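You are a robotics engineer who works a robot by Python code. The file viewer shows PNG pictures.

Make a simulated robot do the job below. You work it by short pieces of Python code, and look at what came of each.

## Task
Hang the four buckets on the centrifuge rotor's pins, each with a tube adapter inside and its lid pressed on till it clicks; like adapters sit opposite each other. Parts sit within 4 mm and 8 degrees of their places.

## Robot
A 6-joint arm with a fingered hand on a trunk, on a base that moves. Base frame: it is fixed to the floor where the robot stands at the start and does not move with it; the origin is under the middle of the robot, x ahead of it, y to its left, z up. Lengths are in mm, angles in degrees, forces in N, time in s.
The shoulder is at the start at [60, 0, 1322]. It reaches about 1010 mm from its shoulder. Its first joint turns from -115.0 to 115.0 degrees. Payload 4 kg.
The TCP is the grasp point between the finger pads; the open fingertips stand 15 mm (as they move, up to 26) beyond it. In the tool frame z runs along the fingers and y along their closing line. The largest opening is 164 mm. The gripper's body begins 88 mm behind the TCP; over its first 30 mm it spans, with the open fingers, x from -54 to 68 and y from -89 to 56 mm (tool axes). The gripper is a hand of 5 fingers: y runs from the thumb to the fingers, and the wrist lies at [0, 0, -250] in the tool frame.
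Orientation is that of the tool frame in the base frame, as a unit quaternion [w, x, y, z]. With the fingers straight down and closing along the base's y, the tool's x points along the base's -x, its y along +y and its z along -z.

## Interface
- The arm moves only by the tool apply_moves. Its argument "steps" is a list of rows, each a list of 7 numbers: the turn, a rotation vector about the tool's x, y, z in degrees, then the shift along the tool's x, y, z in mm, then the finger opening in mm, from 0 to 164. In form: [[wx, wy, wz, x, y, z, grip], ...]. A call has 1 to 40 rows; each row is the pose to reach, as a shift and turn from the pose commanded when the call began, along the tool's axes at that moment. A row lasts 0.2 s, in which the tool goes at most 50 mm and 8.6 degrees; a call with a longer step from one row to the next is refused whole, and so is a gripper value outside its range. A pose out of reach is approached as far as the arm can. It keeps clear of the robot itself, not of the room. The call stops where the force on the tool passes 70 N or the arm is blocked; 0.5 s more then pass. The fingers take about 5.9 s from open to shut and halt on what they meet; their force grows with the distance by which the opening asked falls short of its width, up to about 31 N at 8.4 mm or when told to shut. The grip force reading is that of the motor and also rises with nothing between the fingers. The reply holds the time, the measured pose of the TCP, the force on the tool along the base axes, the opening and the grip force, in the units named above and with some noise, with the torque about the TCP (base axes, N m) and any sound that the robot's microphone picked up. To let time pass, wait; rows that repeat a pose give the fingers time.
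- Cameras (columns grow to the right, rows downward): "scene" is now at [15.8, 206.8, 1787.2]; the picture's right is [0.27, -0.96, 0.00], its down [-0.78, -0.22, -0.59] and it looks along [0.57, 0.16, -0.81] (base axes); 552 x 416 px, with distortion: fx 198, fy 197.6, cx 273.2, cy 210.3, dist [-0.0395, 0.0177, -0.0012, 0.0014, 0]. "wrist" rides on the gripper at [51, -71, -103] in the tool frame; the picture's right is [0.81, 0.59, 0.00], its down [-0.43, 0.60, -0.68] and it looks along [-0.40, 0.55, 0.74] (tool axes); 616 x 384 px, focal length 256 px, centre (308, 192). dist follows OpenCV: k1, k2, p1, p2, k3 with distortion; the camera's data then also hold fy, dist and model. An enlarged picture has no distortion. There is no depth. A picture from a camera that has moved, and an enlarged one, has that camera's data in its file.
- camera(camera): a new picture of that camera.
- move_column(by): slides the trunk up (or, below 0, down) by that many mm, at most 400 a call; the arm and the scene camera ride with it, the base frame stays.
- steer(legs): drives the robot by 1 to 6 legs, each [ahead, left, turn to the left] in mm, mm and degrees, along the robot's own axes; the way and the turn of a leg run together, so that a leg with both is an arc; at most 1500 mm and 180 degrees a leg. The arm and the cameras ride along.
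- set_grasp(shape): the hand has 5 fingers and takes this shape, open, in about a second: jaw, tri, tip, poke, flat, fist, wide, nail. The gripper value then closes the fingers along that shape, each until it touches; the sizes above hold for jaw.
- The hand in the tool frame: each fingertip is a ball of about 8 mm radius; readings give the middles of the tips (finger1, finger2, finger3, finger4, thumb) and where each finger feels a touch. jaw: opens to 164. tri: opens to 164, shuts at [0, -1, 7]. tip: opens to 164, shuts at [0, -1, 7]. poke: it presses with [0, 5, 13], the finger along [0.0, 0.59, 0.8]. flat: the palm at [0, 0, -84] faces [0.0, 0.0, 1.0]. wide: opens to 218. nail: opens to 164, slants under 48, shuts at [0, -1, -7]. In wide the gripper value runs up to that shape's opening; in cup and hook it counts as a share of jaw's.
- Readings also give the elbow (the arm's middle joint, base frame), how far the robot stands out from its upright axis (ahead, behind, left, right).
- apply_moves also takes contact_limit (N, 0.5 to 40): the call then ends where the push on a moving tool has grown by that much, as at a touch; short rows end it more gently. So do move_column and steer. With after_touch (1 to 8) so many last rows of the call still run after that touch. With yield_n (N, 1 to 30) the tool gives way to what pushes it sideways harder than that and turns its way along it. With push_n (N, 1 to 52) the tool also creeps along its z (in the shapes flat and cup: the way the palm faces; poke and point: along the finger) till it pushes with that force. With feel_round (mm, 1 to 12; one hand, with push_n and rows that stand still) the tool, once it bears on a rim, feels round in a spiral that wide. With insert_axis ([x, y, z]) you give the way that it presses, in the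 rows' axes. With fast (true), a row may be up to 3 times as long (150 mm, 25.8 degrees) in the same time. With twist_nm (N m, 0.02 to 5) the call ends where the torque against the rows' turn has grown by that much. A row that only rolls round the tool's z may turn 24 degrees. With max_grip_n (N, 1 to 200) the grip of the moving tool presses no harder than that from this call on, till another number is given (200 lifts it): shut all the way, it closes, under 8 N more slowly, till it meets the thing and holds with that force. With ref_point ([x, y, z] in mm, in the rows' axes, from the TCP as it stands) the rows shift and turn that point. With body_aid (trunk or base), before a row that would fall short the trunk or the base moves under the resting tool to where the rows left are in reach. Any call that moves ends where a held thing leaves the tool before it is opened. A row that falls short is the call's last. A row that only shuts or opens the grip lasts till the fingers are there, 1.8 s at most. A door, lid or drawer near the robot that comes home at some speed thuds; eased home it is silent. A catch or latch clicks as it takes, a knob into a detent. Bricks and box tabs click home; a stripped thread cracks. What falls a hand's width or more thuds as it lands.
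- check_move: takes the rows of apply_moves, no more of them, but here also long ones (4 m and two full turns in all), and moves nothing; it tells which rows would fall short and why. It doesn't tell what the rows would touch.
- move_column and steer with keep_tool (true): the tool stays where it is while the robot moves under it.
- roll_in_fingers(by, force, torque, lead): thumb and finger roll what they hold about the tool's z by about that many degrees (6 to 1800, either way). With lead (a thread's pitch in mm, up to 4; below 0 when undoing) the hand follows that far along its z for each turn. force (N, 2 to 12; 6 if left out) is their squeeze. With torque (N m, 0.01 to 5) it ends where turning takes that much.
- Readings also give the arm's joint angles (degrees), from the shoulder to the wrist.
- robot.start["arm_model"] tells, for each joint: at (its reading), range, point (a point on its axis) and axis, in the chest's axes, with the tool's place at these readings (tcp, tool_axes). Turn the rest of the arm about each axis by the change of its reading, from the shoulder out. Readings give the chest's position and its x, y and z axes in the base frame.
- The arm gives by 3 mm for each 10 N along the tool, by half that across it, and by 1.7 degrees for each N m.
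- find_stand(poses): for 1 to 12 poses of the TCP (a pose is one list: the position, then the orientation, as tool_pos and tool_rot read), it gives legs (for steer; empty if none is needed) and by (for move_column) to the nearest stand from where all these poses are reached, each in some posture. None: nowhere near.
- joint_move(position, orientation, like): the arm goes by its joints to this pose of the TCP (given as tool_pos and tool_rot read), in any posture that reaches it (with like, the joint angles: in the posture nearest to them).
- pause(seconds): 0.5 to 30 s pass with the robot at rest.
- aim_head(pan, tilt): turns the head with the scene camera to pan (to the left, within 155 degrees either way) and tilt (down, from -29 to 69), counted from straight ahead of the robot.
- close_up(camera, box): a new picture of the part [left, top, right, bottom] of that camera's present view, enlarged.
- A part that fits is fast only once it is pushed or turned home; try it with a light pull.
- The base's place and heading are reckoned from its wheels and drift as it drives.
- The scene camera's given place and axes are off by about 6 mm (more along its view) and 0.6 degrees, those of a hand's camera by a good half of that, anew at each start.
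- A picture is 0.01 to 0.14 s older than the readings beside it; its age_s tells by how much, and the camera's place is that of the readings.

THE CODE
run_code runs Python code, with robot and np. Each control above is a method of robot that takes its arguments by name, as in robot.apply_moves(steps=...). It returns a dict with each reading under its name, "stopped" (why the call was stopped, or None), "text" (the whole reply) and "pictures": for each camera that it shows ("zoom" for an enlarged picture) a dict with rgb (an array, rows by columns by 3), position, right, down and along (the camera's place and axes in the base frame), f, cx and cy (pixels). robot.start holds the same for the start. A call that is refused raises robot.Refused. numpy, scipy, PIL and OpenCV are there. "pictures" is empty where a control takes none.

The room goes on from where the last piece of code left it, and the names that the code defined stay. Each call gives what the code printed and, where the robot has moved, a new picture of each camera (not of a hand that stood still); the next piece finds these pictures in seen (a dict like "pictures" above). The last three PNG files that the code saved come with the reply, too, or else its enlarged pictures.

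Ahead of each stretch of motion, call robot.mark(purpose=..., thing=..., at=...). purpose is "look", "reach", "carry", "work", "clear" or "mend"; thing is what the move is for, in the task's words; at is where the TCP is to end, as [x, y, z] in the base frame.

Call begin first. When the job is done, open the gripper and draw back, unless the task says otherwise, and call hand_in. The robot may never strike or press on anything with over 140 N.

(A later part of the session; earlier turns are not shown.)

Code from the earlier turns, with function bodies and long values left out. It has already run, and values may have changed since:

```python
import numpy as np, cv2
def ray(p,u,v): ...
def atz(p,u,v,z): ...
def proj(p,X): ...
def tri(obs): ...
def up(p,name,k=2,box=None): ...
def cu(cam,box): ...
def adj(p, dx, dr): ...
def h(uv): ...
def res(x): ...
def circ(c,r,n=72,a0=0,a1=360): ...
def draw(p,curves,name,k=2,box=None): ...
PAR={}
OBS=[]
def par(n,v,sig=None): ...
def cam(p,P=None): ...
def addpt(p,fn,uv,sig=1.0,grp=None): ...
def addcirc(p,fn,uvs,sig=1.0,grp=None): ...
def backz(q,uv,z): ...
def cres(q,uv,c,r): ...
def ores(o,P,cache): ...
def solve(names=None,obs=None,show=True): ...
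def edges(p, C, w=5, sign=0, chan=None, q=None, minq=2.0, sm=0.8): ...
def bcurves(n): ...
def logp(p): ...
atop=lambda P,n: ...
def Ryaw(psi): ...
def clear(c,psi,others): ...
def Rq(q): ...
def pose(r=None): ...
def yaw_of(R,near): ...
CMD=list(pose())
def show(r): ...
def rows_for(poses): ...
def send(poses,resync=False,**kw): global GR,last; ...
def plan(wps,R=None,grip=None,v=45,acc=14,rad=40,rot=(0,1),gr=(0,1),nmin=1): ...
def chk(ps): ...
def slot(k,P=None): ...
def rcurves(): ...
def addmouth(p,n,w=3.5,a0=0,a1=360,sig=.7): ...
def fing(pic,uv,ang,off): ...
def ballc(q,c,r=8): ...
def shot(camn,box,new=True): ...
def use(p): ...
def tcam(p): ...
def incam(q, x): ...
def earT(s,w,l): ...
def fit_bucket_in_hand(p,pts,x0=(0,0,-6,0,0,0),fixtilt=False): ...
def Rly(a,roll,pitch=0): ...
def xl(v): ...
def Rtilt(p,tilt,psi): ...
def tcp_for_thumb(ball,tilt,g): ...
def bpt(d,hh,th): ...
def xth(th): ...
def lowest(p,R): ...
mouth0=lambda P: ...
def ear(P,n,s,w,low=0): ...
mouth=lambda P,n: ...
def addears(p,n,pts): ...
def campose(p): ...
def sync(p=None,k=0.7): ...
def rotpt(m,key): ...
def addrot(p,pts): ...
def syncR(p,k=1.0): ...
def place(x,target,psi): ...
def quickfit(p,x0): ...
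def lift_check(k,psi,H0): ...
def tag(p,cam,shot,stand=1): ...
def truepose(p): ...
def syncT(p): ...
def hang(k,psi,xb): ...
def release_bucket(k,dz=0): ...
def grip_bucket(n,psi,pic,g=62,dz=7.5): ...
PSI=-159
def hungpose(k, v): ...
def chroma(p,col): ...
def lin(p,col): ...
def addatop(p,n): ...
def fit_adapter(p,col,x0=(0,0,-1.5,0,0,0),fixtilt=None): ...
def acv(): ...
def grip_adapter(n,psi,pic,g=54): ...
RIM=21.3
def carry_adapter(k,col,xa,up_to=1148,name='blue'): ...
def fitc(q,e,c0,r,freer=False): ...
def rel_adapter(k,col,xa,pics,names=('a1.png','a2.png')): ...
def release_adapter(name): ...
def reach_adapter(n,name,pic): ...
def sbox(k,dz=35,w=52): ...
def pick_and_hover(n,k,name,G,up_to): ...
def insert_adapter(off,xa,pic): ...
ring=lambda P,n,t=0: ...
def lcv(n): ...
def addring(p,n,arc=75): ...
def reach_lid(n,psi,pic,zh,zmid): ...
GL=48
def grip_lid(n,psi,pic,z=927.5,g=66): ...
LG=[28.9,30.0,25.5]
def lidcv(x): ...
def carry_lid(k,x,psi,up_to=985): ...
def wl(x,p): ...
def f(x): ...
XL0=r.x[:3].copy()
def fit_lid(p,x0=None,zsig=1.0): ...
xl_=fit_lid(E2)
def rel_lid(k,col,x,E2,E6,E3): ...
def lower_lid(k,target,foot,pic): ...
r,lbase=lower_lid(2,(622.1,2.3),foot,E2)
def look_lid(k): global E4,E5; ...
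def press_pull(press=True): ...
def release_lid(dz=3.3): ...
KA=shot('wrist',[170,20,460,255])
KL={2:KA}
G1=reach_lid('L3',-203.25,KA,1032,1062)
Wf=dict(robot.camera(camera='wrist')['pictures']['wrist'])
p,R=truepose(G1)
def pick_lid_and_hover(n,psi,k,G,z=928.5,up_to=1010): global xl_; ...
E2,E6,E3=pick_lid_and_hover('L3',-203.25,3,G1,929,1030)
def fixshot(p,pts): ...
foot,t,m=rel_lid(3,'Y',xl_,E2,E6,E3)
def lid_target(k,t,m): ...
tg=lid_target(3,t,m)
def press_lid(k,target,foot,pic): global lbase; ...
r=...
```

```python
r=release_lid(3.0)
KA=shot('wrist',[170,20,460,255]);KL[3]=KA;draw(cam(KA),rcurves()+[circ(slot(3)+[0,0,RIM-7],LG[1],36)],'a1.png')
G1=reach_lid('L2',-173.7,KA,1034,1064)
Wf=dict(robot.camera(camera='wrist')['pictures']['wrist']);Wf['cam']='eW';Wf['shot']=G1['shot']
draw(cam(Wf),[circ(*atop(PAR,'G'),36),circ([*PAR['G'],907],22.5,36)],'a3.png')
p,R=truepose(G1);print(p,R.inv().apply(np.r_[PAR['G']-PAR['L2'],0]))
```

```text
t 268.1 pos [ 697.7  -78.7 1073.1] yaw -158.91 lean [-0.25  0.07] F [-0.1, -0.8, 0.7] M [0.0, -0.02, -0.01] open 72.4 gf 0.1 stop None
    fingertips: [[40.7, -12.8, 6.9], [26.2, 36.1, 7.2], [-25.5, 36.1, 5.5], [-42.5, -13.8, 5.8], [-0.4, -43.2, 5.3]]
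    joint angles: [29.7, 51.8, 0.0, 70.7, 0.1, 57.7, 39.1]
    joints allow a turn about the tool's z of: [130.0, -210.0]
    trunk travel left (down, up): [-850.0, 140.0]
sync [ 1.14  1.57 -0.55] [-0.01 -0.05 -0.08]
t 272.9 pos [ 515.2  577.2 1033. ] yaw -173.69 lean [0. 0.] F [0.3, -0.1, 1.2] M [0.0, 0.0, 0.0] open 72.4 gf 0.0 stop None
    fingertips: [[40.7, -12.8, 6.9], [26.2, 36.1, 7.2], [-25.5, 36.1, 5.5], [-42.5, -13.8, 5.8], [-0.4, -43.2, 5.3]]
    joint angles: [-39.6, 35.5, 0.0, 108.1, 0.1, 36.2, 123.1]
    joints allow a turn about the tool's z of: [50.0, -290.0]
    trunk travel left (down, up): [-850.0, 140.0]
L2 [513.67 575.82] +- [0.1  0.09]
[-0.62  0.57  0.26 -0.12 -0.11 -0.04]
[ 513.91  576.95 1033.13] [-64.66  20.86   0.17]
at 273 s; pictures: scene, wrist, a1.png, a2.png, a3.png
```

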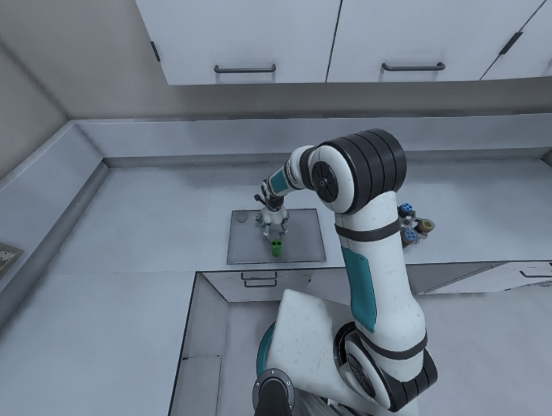

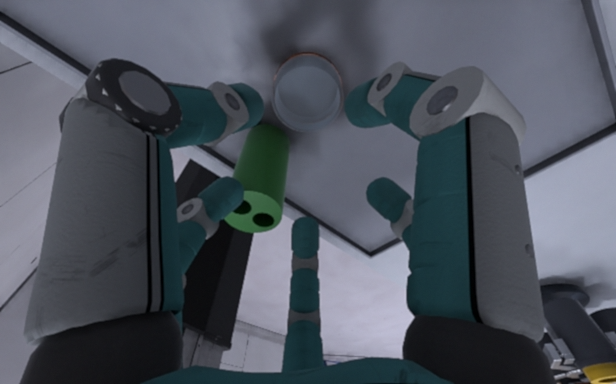

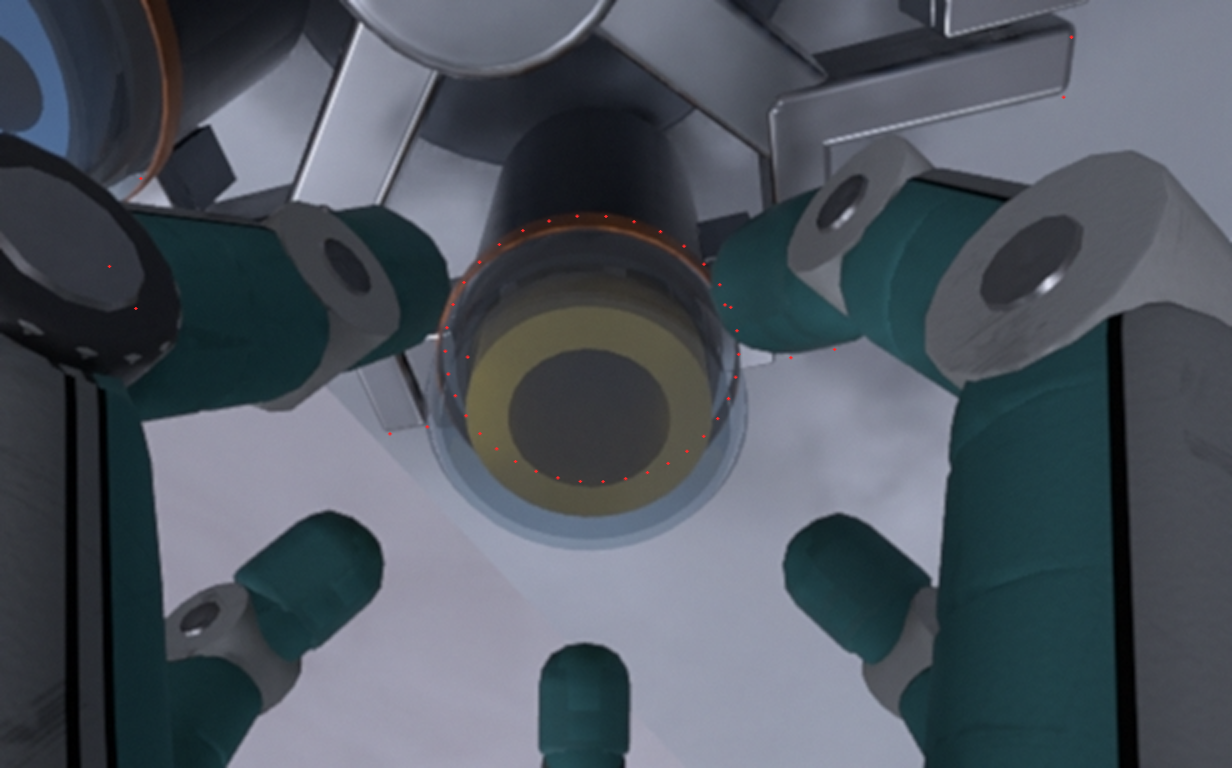

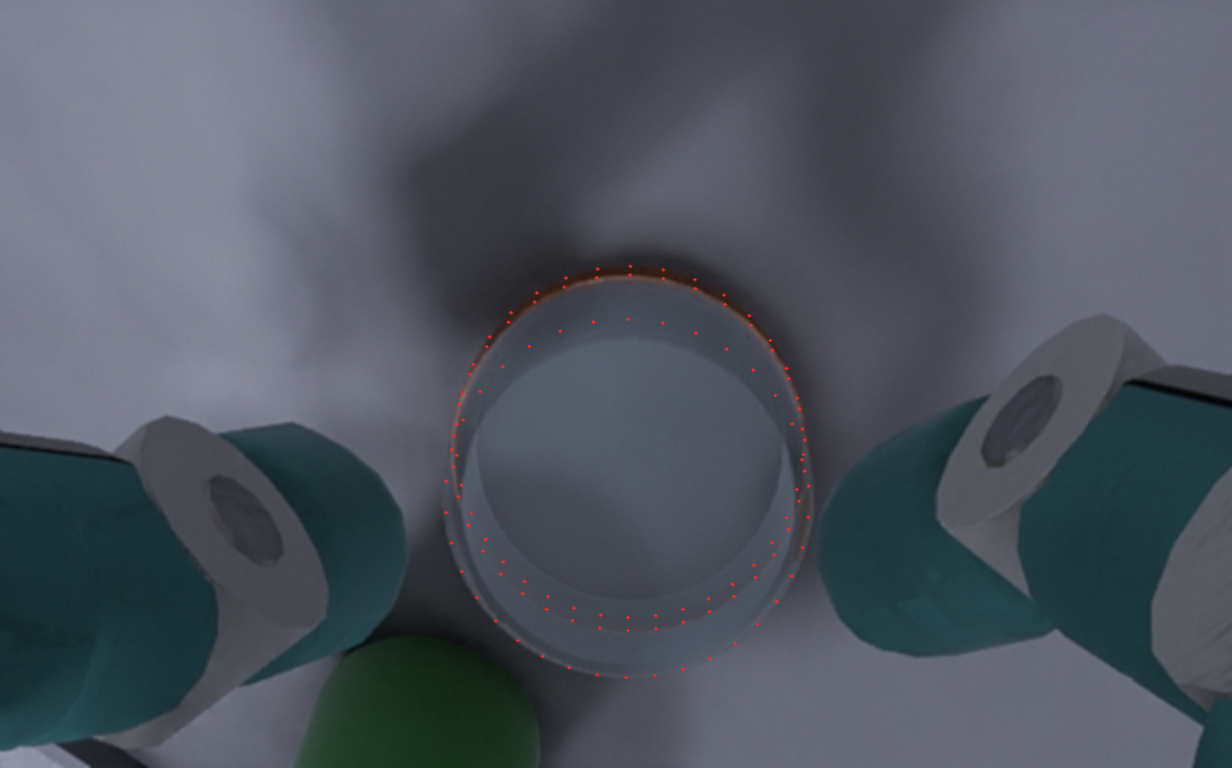

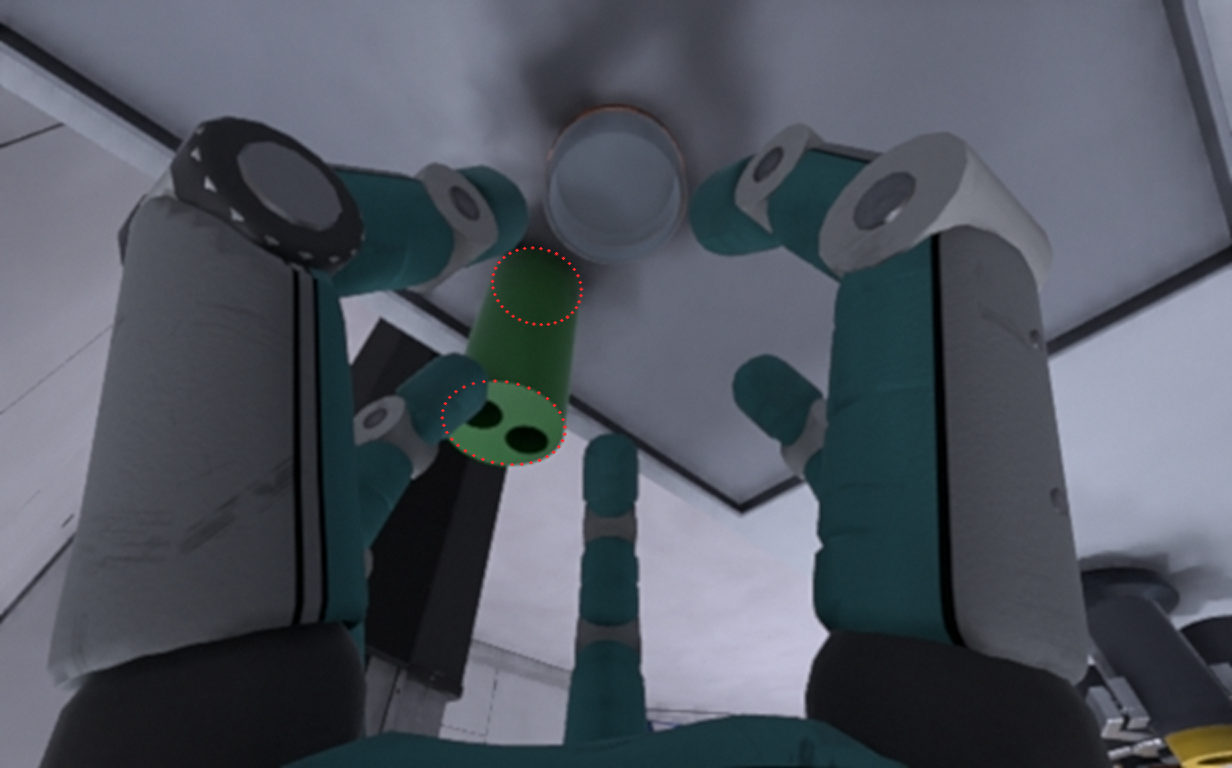

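```python
E2,E6,E3=pick_lid_and_hover('L2',-173.7,0,G1,928.5,1066)
foot,t,m=rel_lid(0,'U',xl_,E2,E6,E3)
```

```text
syncT [ 513.91  576.95 1033.13] [ 0.26  1.15 -0.87] [-0.06 -0.13 -0.11] shot err [-0.62  0.57  0.26 -0.12 -0.11 -0.04]
t 276.0 pos [516.1 575.6 927.8] yaw -173.69 lean [ 0.36 -0.21] F [0.3, -0.5, 0.1] M [0.0, 0.01, -0.02] open 54.6 gf 10.9 stop None
    fingertips: [[32.5, -11.0, 6.2], [20.1, 27.9, 6.2], [-19.8, 28.9, 5.4], [-32.8, -10.8, 6.0], [-0.4, -34.1, 5.7]]
    touch: [[28.3, -9.5, 5.7], [17.7, 22.6, 6.5], [-16.1, 22.4, 6.8], [-28.5, -7.6, 5.8], [-0.6, -29.2, 6.0]]
    joint angles: [-39.5, 49.1, 0.0, 104.5, -0.4, 26.0, 123.4]
    joints allow a turn about the tool's z of: [50.0, -290.0]
    trunk travel left (down, up): [-850.0, 140.0]
lid in hand [ 0.88  0.01 -3.22] med 0.29 24 28 20 tips [-0.08  0.18  5.9 ]
22
t 281.4 pos [ 777.2   -5.5 1078.2] yaw -159.27 lean [0.56 0.1 ] F [0.0, -0.4, 0.1] M [0.0, 0.01, -0.01] open 54.4 gf 10.8 stop None
    fingertips: [[32.7, -10.4, 5.7], [20.1, 27.9, 6.2], [-19.8, 28.9, 5.4], [-32.8, -10.8, 6.0], [-0.4, -34.1, 5.7]]
    touch: [[26.9, -9.2, 6.2], [16.7, 23.7, 6.0], [-17.7, 23.0, 6.1], [-28.6, -7.3, 6.2], [0.5, -28.8, 5.8]]
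    joint angles: [21.4, 58.3, 0.0, 58.0, 0.4, 63.1, 47.7]
    joints allow a turn about the tool's z of: [120.0, -220.0]
    trunk travel left (down, up): [-850.0, 140.0]
lid in hand [ 0.87 -0.04 -3.57] med 0.33 26 28 20 tips [-0.04  0.3   5.8 ]
lid foot [ 779.49   -5.18 1056.1 ] pin line [ 778.97   -3.23 1026.96] earlier bucket [779.46  -3.47]
wrist: adapter top [ 781.11   -2.89 1040.96] 0.2 39 radius 22.61
scene: adapter at rim [ 779.93   -2.02 1026.96] 0.23 40
at 281 s; pictures: scene, wrist, a3.png, a2.png, a1.png
```

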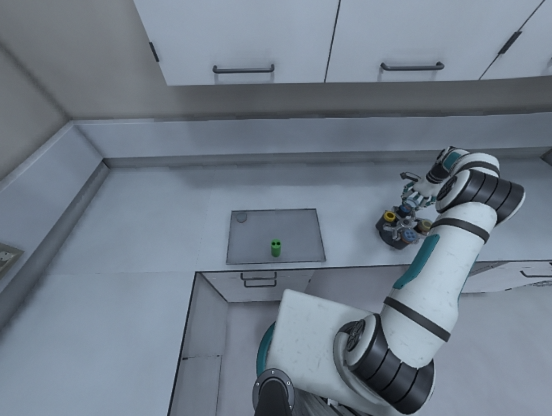

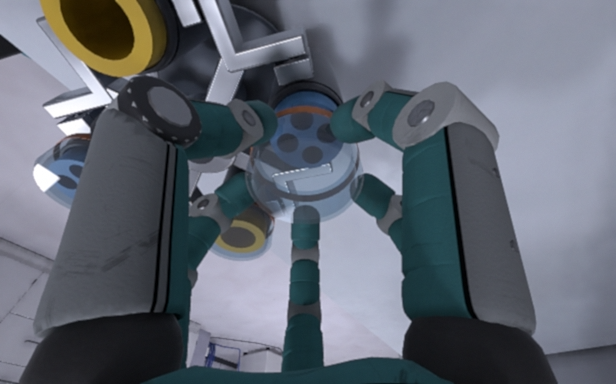

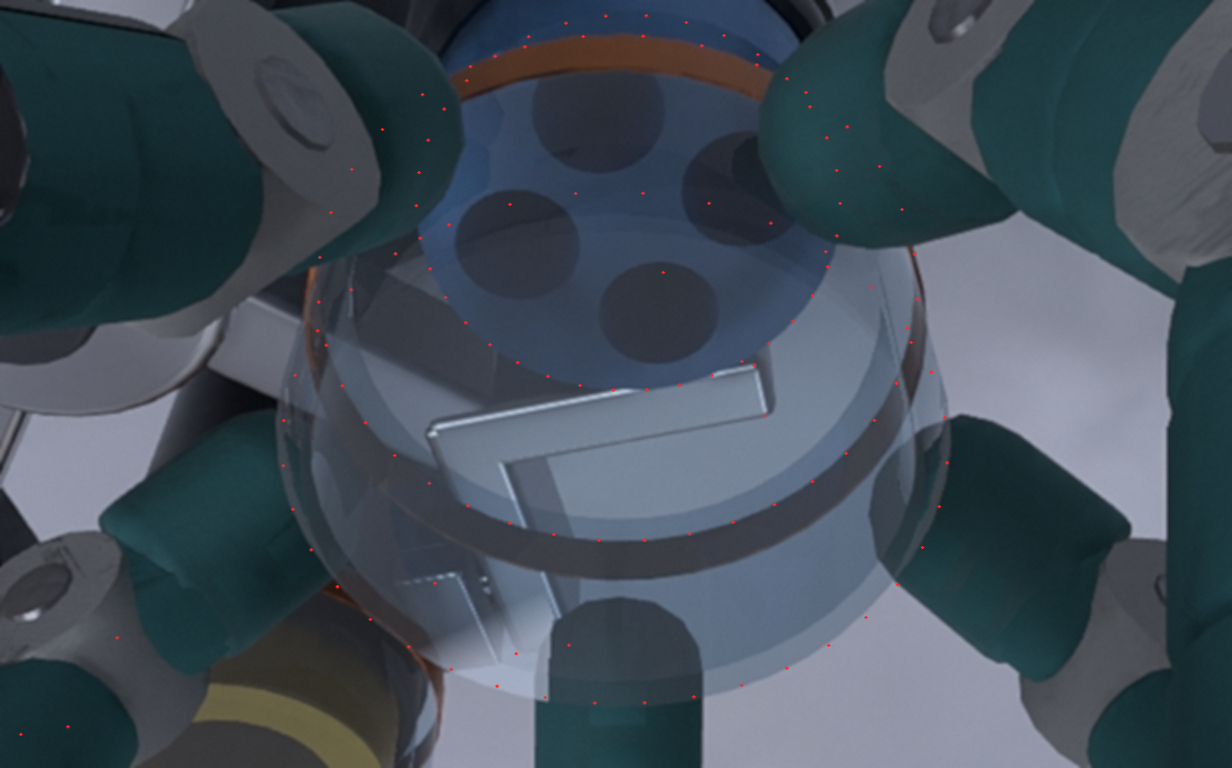

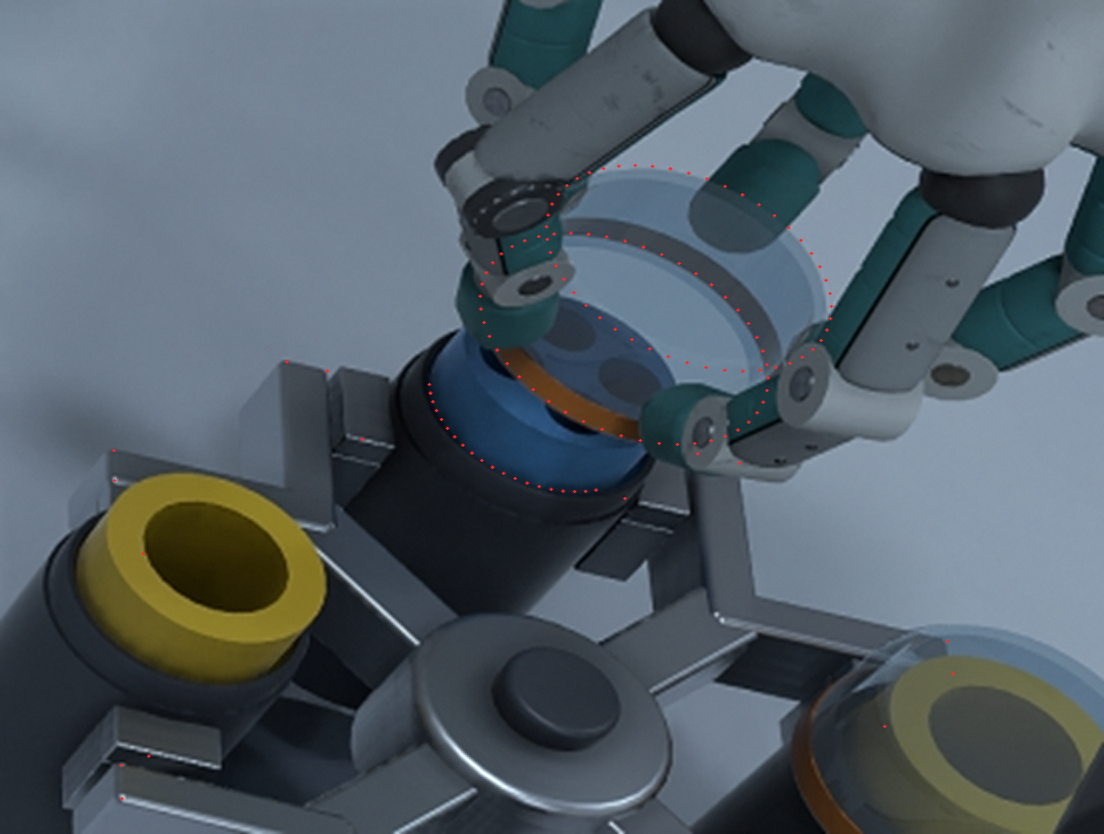

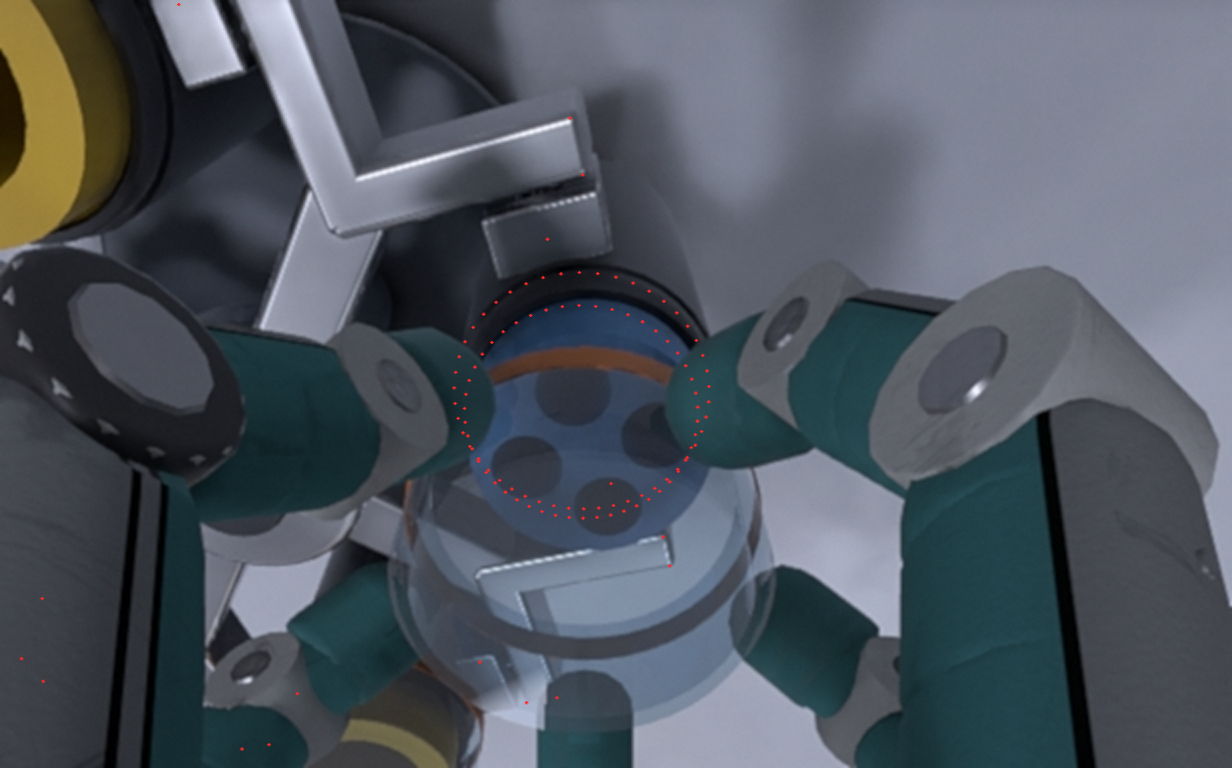

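```python
addrot(E2,{(0,-1,'i'):(758,364),(0,-1,'o'):(771,414),(3,1,'c'):(425,426),(3,1,'d'):(503,463)})
fixshot(E6,{(0,1,'o'):(573,117),(0,1,'i'):(586,173),(0,1,'d'):(358,178),(0,1,'c'):(333,239)})
foot,t,m=rel_lid(0,'U',xl_,E2,E6,E3);tg=lid_target(0,t,m);print('target',tg)
r=press_lid(0,tg,foot,E2)
if 'snap' in r['text'] or 'click' in r['text']: r=press_pull(False)
look_lid(0)
```

```text
shot [-0.41  0.09 -0.06 -0.02 -0.08 -0.01]
lid foot [ 778.89   -5.08 1056.23] pin line [ 778.97   -3.23 1026.96] earlier bucket [779.46  -3.47]
wrist: adapter top [ 780.45   -2.9  1040.96] 0.24 39 radius 22.61
scene: adapter at rim [ 779.93   -2.02 1026.96] 0.23 40
target [779.95  -2.34]
syncT [ 777.89   -5.43 1077.83] [-1.08 -2.2   0.91] [-0.17  0.5   0.5 ] shot err [-0.41  0.09 -0.06 -0.02 -0.08 -0.01]
t 284.9 pos [ 779.4   -3.6 1044.9] yaw -159.38 lean [ 0.6  -0.12] F [-0.2, 0.3, 1.2] M [0.03, 0.0, 0.01] open 54.4 gf 11.2 stop stopped in row 12: the force on the tool changed by as much as was asked; the commanded pose now lies on the row's line, as far along as the tool got
    fingertips: [[32.7, -10.4, 5.7], [20.1, 27.9, 6.2], [-19.8, 28.9, 5.4], [-33.0, -10.3, 6.3], [-0.4, -34.1, 5.7]]
    touch: [[27.8, -9.4, 6.2], [16.3, 24.0, 6.0], [-18.3, 23.0, 5.6], [-28.1, -7.6, 5.7], [-0.1, -28.9, 6.6]]
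    joint angles: [21.1, 61.2, 0.0, 57.8, 0.2, 60.2, 48.1]
    joints allow a turn about the tool's z of: [120.0, -220.0]
    trunk travel left (down, up): [-850.0, 140.0]
    stopped in row 12: the force on the tool changed by as much as was asked; the commanded pose now lies on the row's line, as far along as the tool got
lid foot over rim -3.654959265854359
at 285 s; pictures: scene, wrist, a3.png, a1.png, a2.png
```

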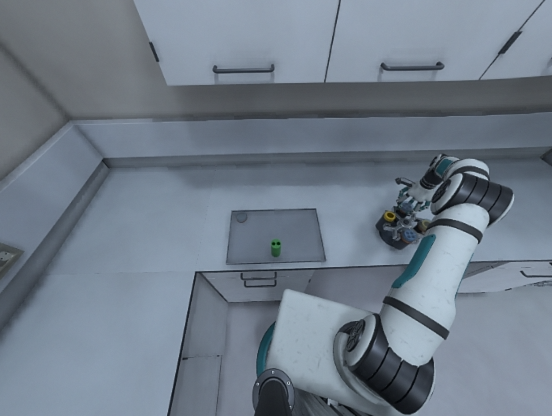

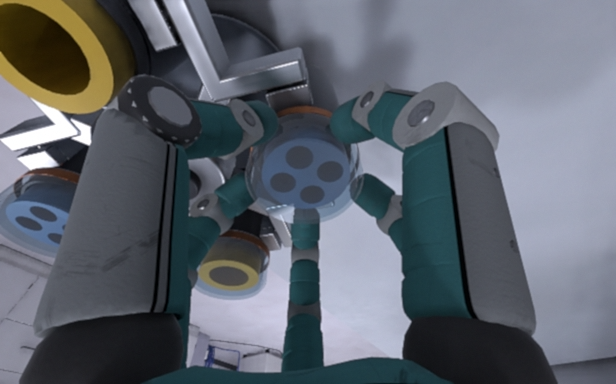

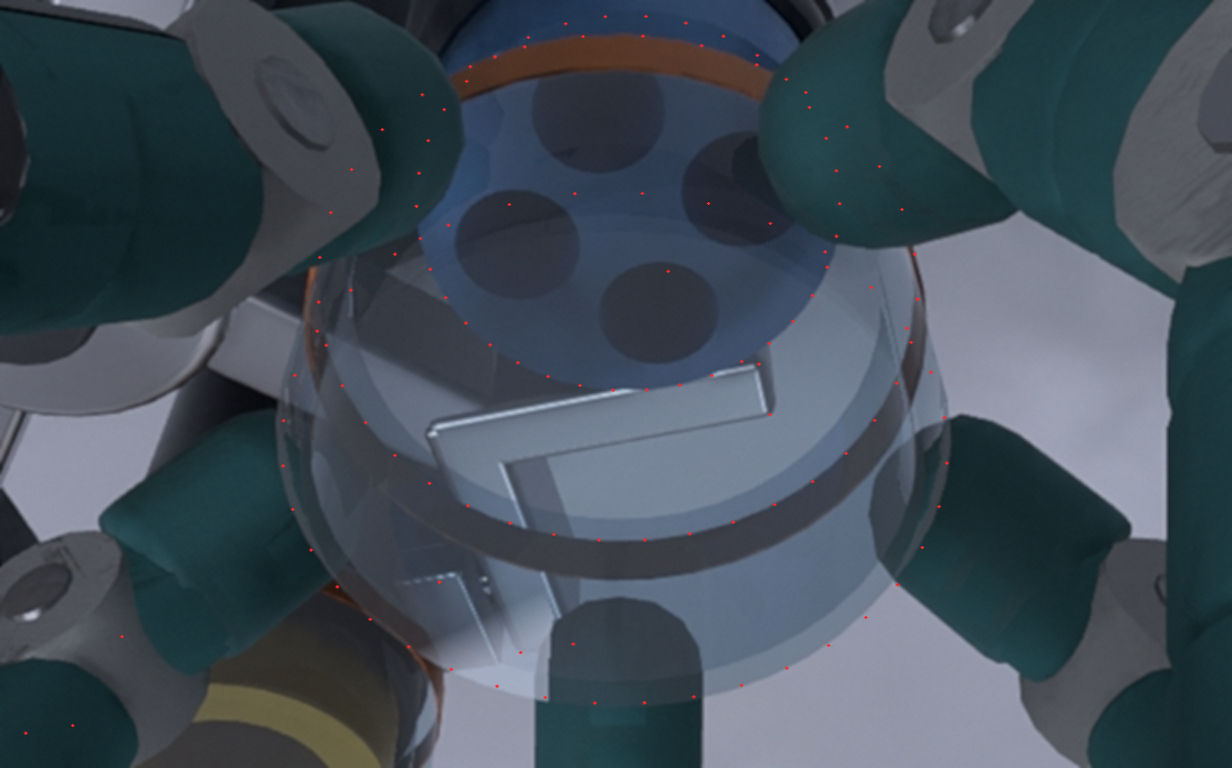

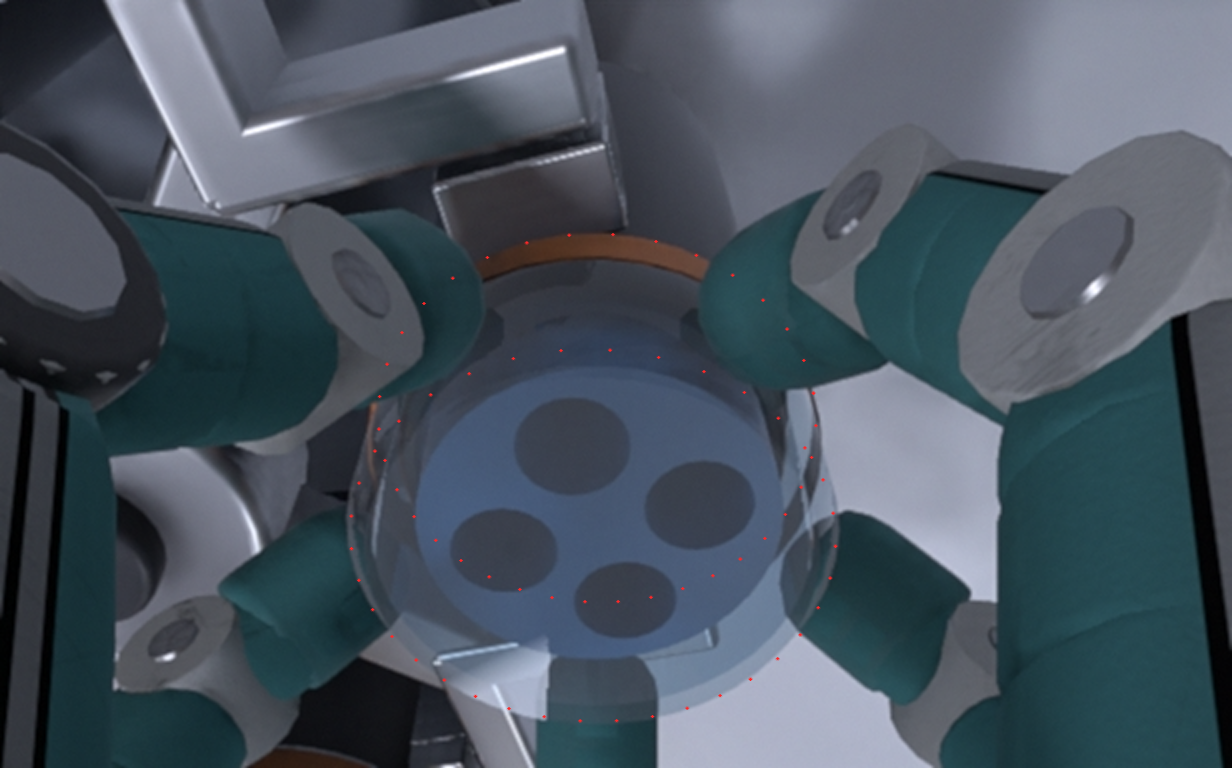

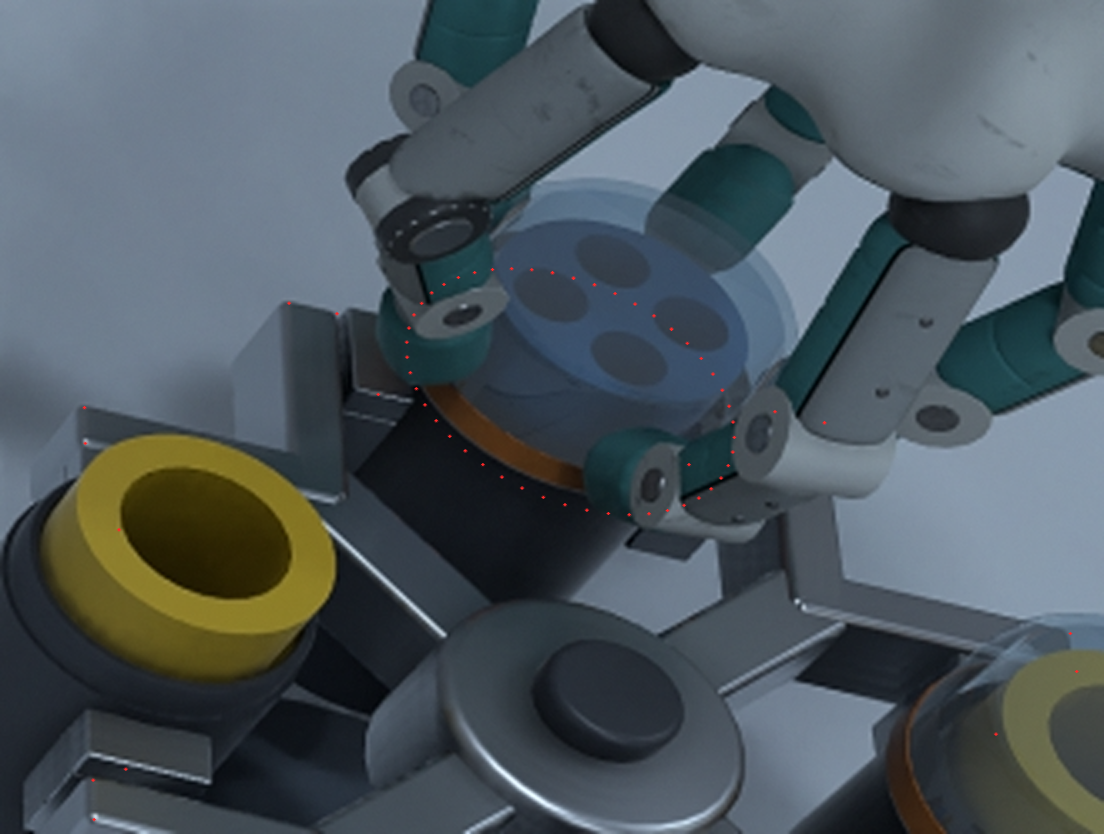

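```python
p,R=CMD
r=send([(p+[0,0,-d],R,GL) for d in (2.5,5,6.5,8,9,10)],contact_limit=19);print('foot',r['tool_pos'][2]-lbase[2])
if 'snap' in r['text'] or 'click' in r['text']: r=press_pull(False)
look_lid(0)
```

```text
t 286.3 pos [ 779.5   -3.4 1041.4] yaw -159.27 lean [ 0.49 -0.14] F [-2.3, -1.5, 13.5] M [-0.05, 0.03, 0.03] open 55.3 gf 11.0 stop None
    fingertips: [[31.3, -10.3, 5.1], [18.5, 28.7, 5.7], [-19.8, 28.9, 5.4], [-33.2, -11.5, 6.5], [-0.4, -34.1, 5.7]]
    touch: [[27.2, -8.7, 4.9], [15.5, 25.0, 6.0], [-18.1, 22.7, 6.5], [-28.6, -7.8, 5.7], [0.1, -29.6, 6.2]]
    joint angles: [21.1, 61.9, 0.0, 57.1, 0.1, 60.4, 48.2]
    joints allow a turn about the tool's z of: [120.0, -220.0]
    trunk travel left (down, up): [-850.0, 140.0]
    heard: snap
foot -7.154959265854359
t 287.4 pos [ 778.2   -1.4 1042.9] yaw -159.49 lean [ 0.25 -0.07] F [0.9, -1.1, -2.2] M [-0.05, -0.07, -0.02] open 55.1 gf 10.9 stop None
    mean force: [0.19, -0.76, -3.18]
    fingertips: [[32.1, -9.7, 6.5], [20.5, 27.8, 5.5], [-19.8, 28.9, 5.4], [-33.2, -11.5, 6.5], [-0.4, -34.1, 5.7]]
    touch: [[26.4, -9.3, 6.2], [16.2, 23.8, 5.5], [-18.3, 22.8, 5.7], [-28.1, -8.3, 5.8], [-0.4, -28.7, 6.7]]
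    joint angles: [21.1, 61.1, 0.0, 58.1, 0.2, 60.4, 48.1]
    joints allow a turn about the tool's z of: [120.0, -220.0]
    trunk travel left (down, up): [-850.0, 140.0]
foot -5.654959265854359
at 287 s; pictures: scene, wrist, a1.png, a2.png
```

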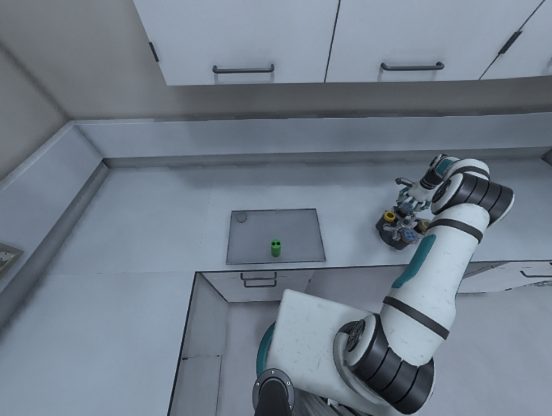

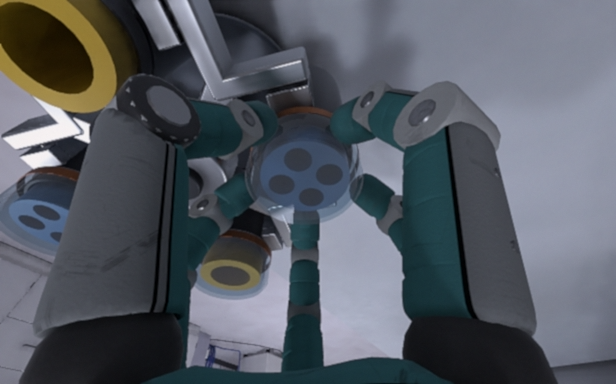

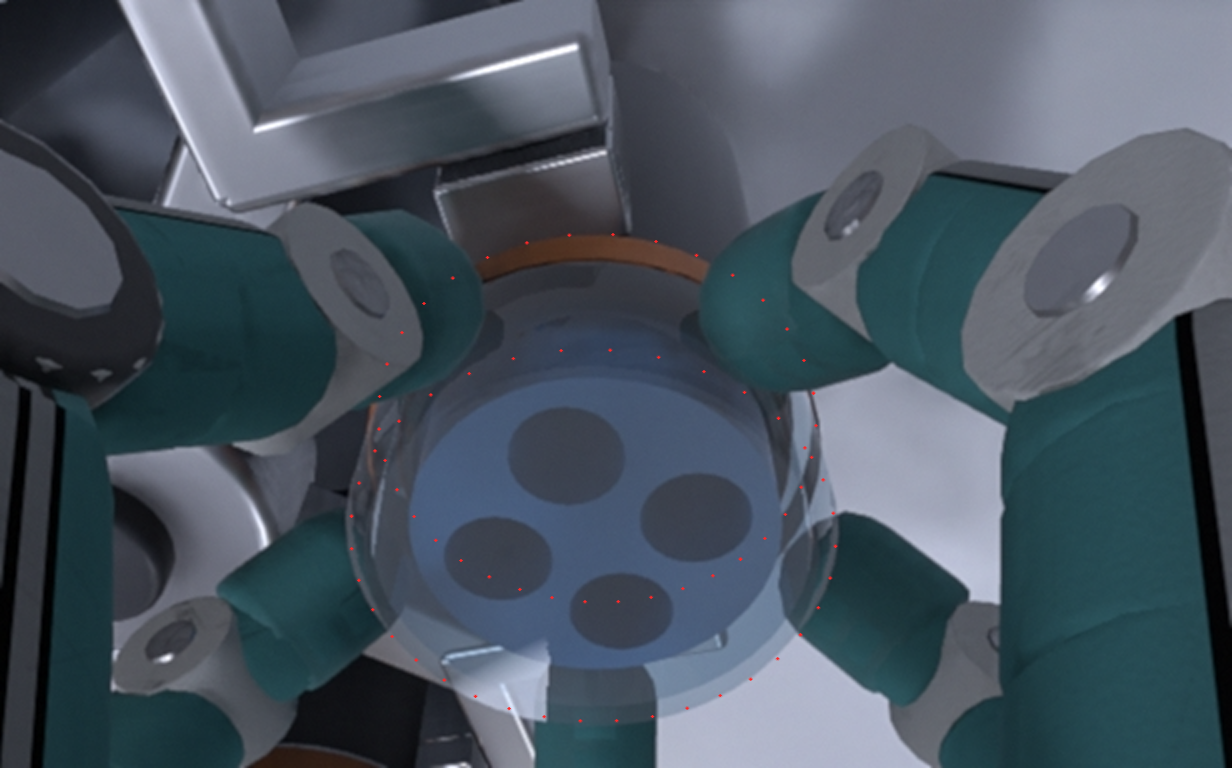

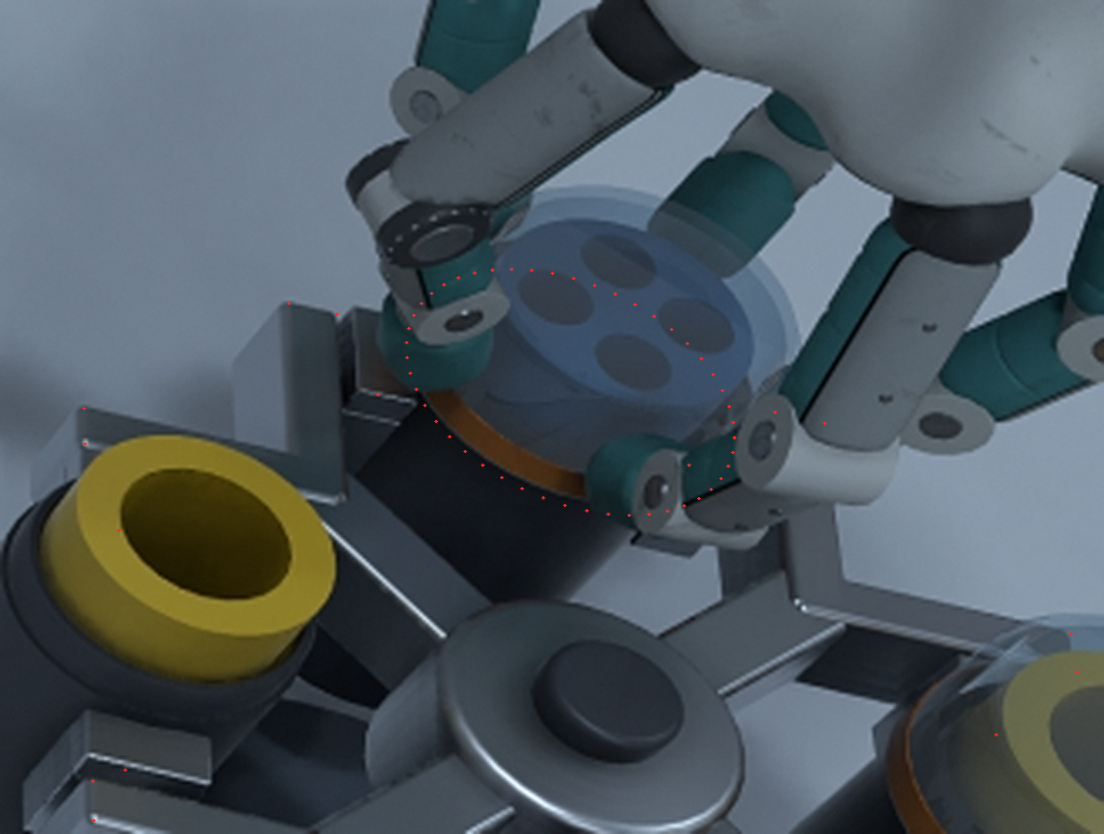

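```python
r=release_lid(2.2)
KA=shot('wrist',[170,20,460,255]);KL[0]=KA
G1=reach_lid('L1',-145,KA,964,1002)
G2=shot('scene',[372,196,440,250],False);draw(cam(G2),rcurves()+[circ(slot(k)+[0,0,RIM-6],LG[1],36) for k in (0,2,3)],'a3.png')
```

```text
t 289.9 pos [ 778.2   -1.5 1074.9] yaw -159.38 lean [0.45 0.08] F [0.0, 0.7, -0.7] M [-0.03, 0.02, 0.0] open 72.8 gf 0.1 stop None
    fingertips: [[41.7, -12.8, 6.2], [25.2, 36.4, 6.3], [-26.3, 35.1, 6.7], [-42.5, -13.2, 5.9], [0.1, -44.6, 6.2]]
    joint angles: [21.1, 58.6, 0.0, 58.0, 0.3, 63.0, 48.1]
    joints allow a turn about the tool's z of: [120.0, -220.0]
    trunk travel left (down, up): [-850.0, 140.0]
sync [-0.55  1.72 -2.29] [ 0.25 -0.12  0.01]
t 295.6 pos [592.  770.8 966.1] yaw -144.98 lean [-0.51  0.08] F [-0.1, -0.4, 0.9] M [0.02, -0.02, 0.03] open 72.8 gf 0.0 stop None
    fingertips: [[41.7, -12.8, 6.2], [25.2, 36.4, 6.3], [-26.3, 35.1, 6.7], [-42.5, -13.2, 5.9], [0.1, -44.6, 6.2]]
    joint angles: [-47.8, 68.8, 0.0, 55.3, 0.5, 55.9, 102.3]
    joints allow a turn about the tool's z of: [70.0, -270.0]
    trunk travel left (down, up): [-850.0, 140.0]
L1 [595.76 773.96] +- [0.08 0.09]
[-0.6  -0.81  0.41  0.05 -0.06 -0.01]
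at 296 s; pictures: scene, wrist, a2.png, a3.png
```

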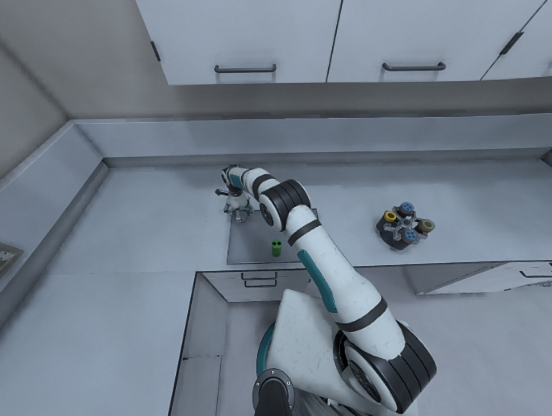

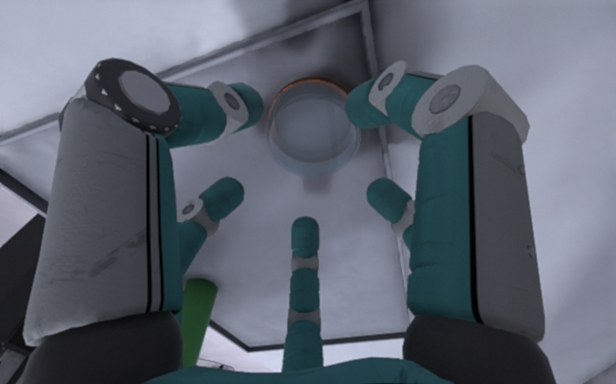

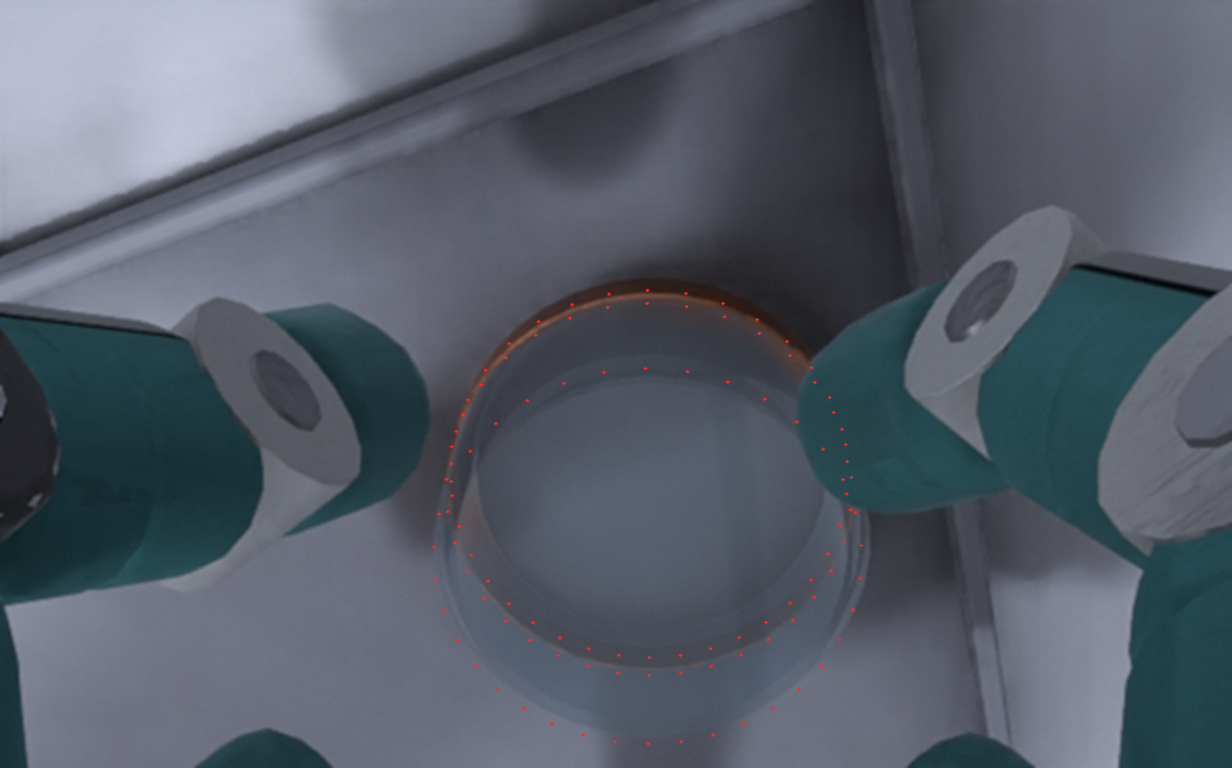

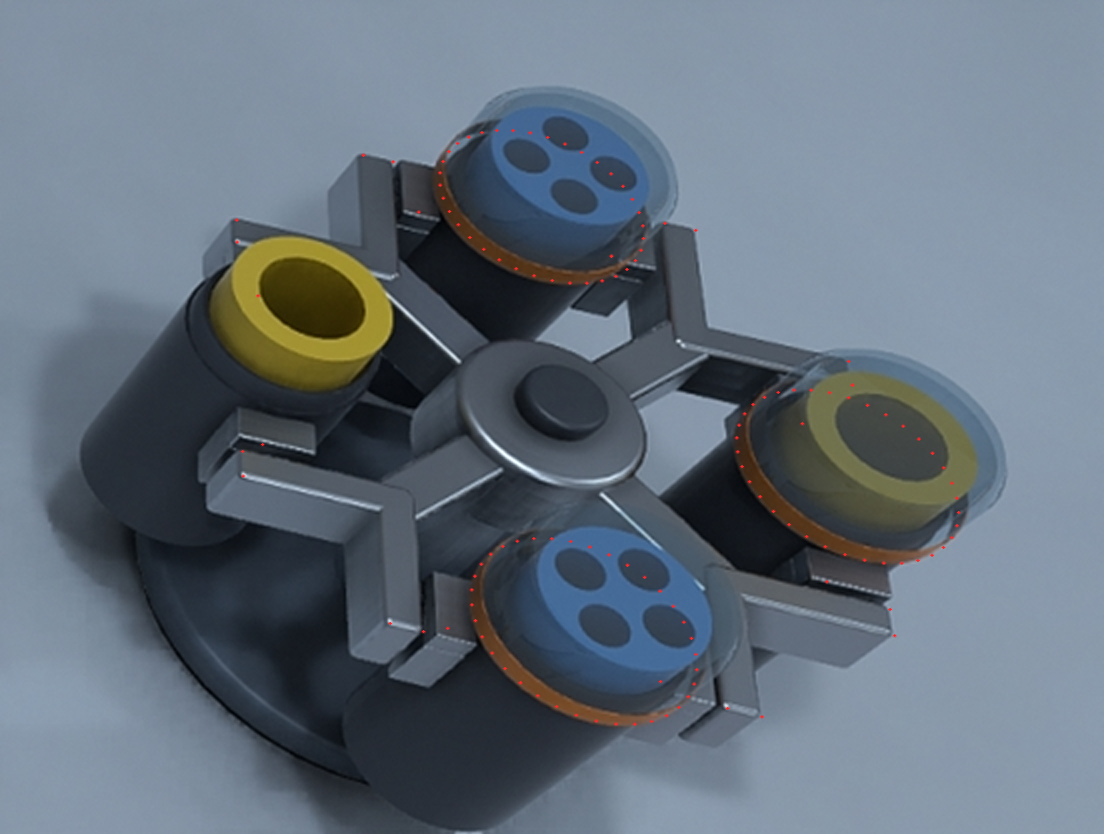

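```python
OBS[:]=[o for o in OBS if o['p'] is not G1]
addcirc(G1,lambda P:ring(P,'L1'),h([(650,279),(600,284),(560,300),(520,327),(700,284),(750,305),(790,335)]),.7,grp='L1')
addcirc(G1,lambda P:ring(P,'L1',1.2),h([(650,668),(580,655),(720,652),(650,292),(500,350)]),.7,grp='L1')
solve(['L1',G1['shot']],obs=[o for o in OBS if o['grp']=='L1']);print(PAR[G1['shot']])
E2,E6,E3=pick_lid_and_hover('L1',-145,1,G1,928.5,990)
foot,t,m=rel_lid(1,'Y',xl_,E2,E6,E3)
```

```text
L1 [595.75 773.97] +- [0.08 0.09]
[-0.49  0.74 -0.58 -0.07 -0.06 -0.02]
syncT [591.86 772.43 967.8 ] [-3.88 -1.54  3.8 ] [ 0.39 -0.38 -0.05] shot err [-0.49  0.74 -0.58 -0.07 -0.06 -0.02]
t 298.1 pos [596.2 775.7 925. ] yaw -144.83 lean [0.44 0.14] F [0.6, -0.3, 1.0] M [0.01, -0.01, 0.01] open 55.7 gf 11.0 stop None
    fingertips: [[32.8, -10.2, 5.9], [20.4, 26.9, 6.3], [-20.4, 28.5, 5.8], [-33.3, -10.8, 6.0], [0.2, -36.0, 6.2]]
    touch: [[27.1, -9.9, 5.9], [17.7, 23.3, 5.8], [-16.9, 23.2, 5.1], [-27.9, -9.4, 5.8], [1.2, -29.7, 6.3]]
    joint angles: [-47.8, 74.1, 0.0, 51.3, -0.2, 54.1, 102.8]
    joints allow a turn about the tool's z of: [70.0, -270.0]
    trunk travel left (down, up): [-850.0, 140.0]
lid in hand [ 0.52  0.07 -5.17] med 0.39 30 21 20 tips [-0.06 -0.32  6.04]
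22
t 303.7 pos [ 705.1   79.  1074.2] yaw -158.68 lean [0.23 0.04] F [1.0, -0.6, -1.1] M [0.03, -0.02, -0.01] open 54.9 gf 11.7 stop None
    fingertips: [[32.1, -10.9, 6.7], [20.4, 26.9, 6.3], [-20.4, 28.5, 5.8], [-33.3, -10.8, 6.0], [0.2, -36.0, 6.2]]
    touch: [[26.9, -10.9, 5.3], [17.4, 23.2, 5.7], [-16.8, 23.0, 6.3], [-27.2, -10.1, 5.8], [0.5, -29.1, 5.3]]
    joint angles: [16.4, 43.1, 0.0, 86.6, 0.0, 49.9, 52.2]
    joints allow a turn about the tool's z of: [120.0, -220.0]
    trunk travel left (down, up): [-850.0, 140.0]
Traceback (most recent call last):
  File "code65", line 20, in fit_lid
    r=least_squares(f,x,loss='soft_l1');x=r.x
  File "code65", line 19, in <lambda>
    f=lambda x:np.concatenate([cres(q,e1,x+[0,0,LG[2]-HR],LG[1])/1.5,cres(q,e3,x,LG[0])/1.5,cres(q,e2,x+[0,0,LG[2]],LG[1])/1.5,[(x[2]-z0)/zsig],(x[:2]-tc)/.4])
                                                                                            ~~~~^^^^^^^^^^^^^^^^^^^^^^^^^^
  File "code9", line 32, in cres
    X=backz(q,uv,c[2]);v=X-c;v/=np.linalg.norm(v,axis=1)[:,None]
  File "code9", line 29, in backz
    d=q['along']+((uv[:,0]-q['cx'])/q['f'])[:,None]*q['right']+((uv[:,1]-q['cy'])/q['f'])[:,None]*q['down']
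                   ~~^^^^^
IndexError: too many indices for array: array is 1-dimensional, but 2 were indexed
at 304 s; pictures: scene, wrist, a1.png
```

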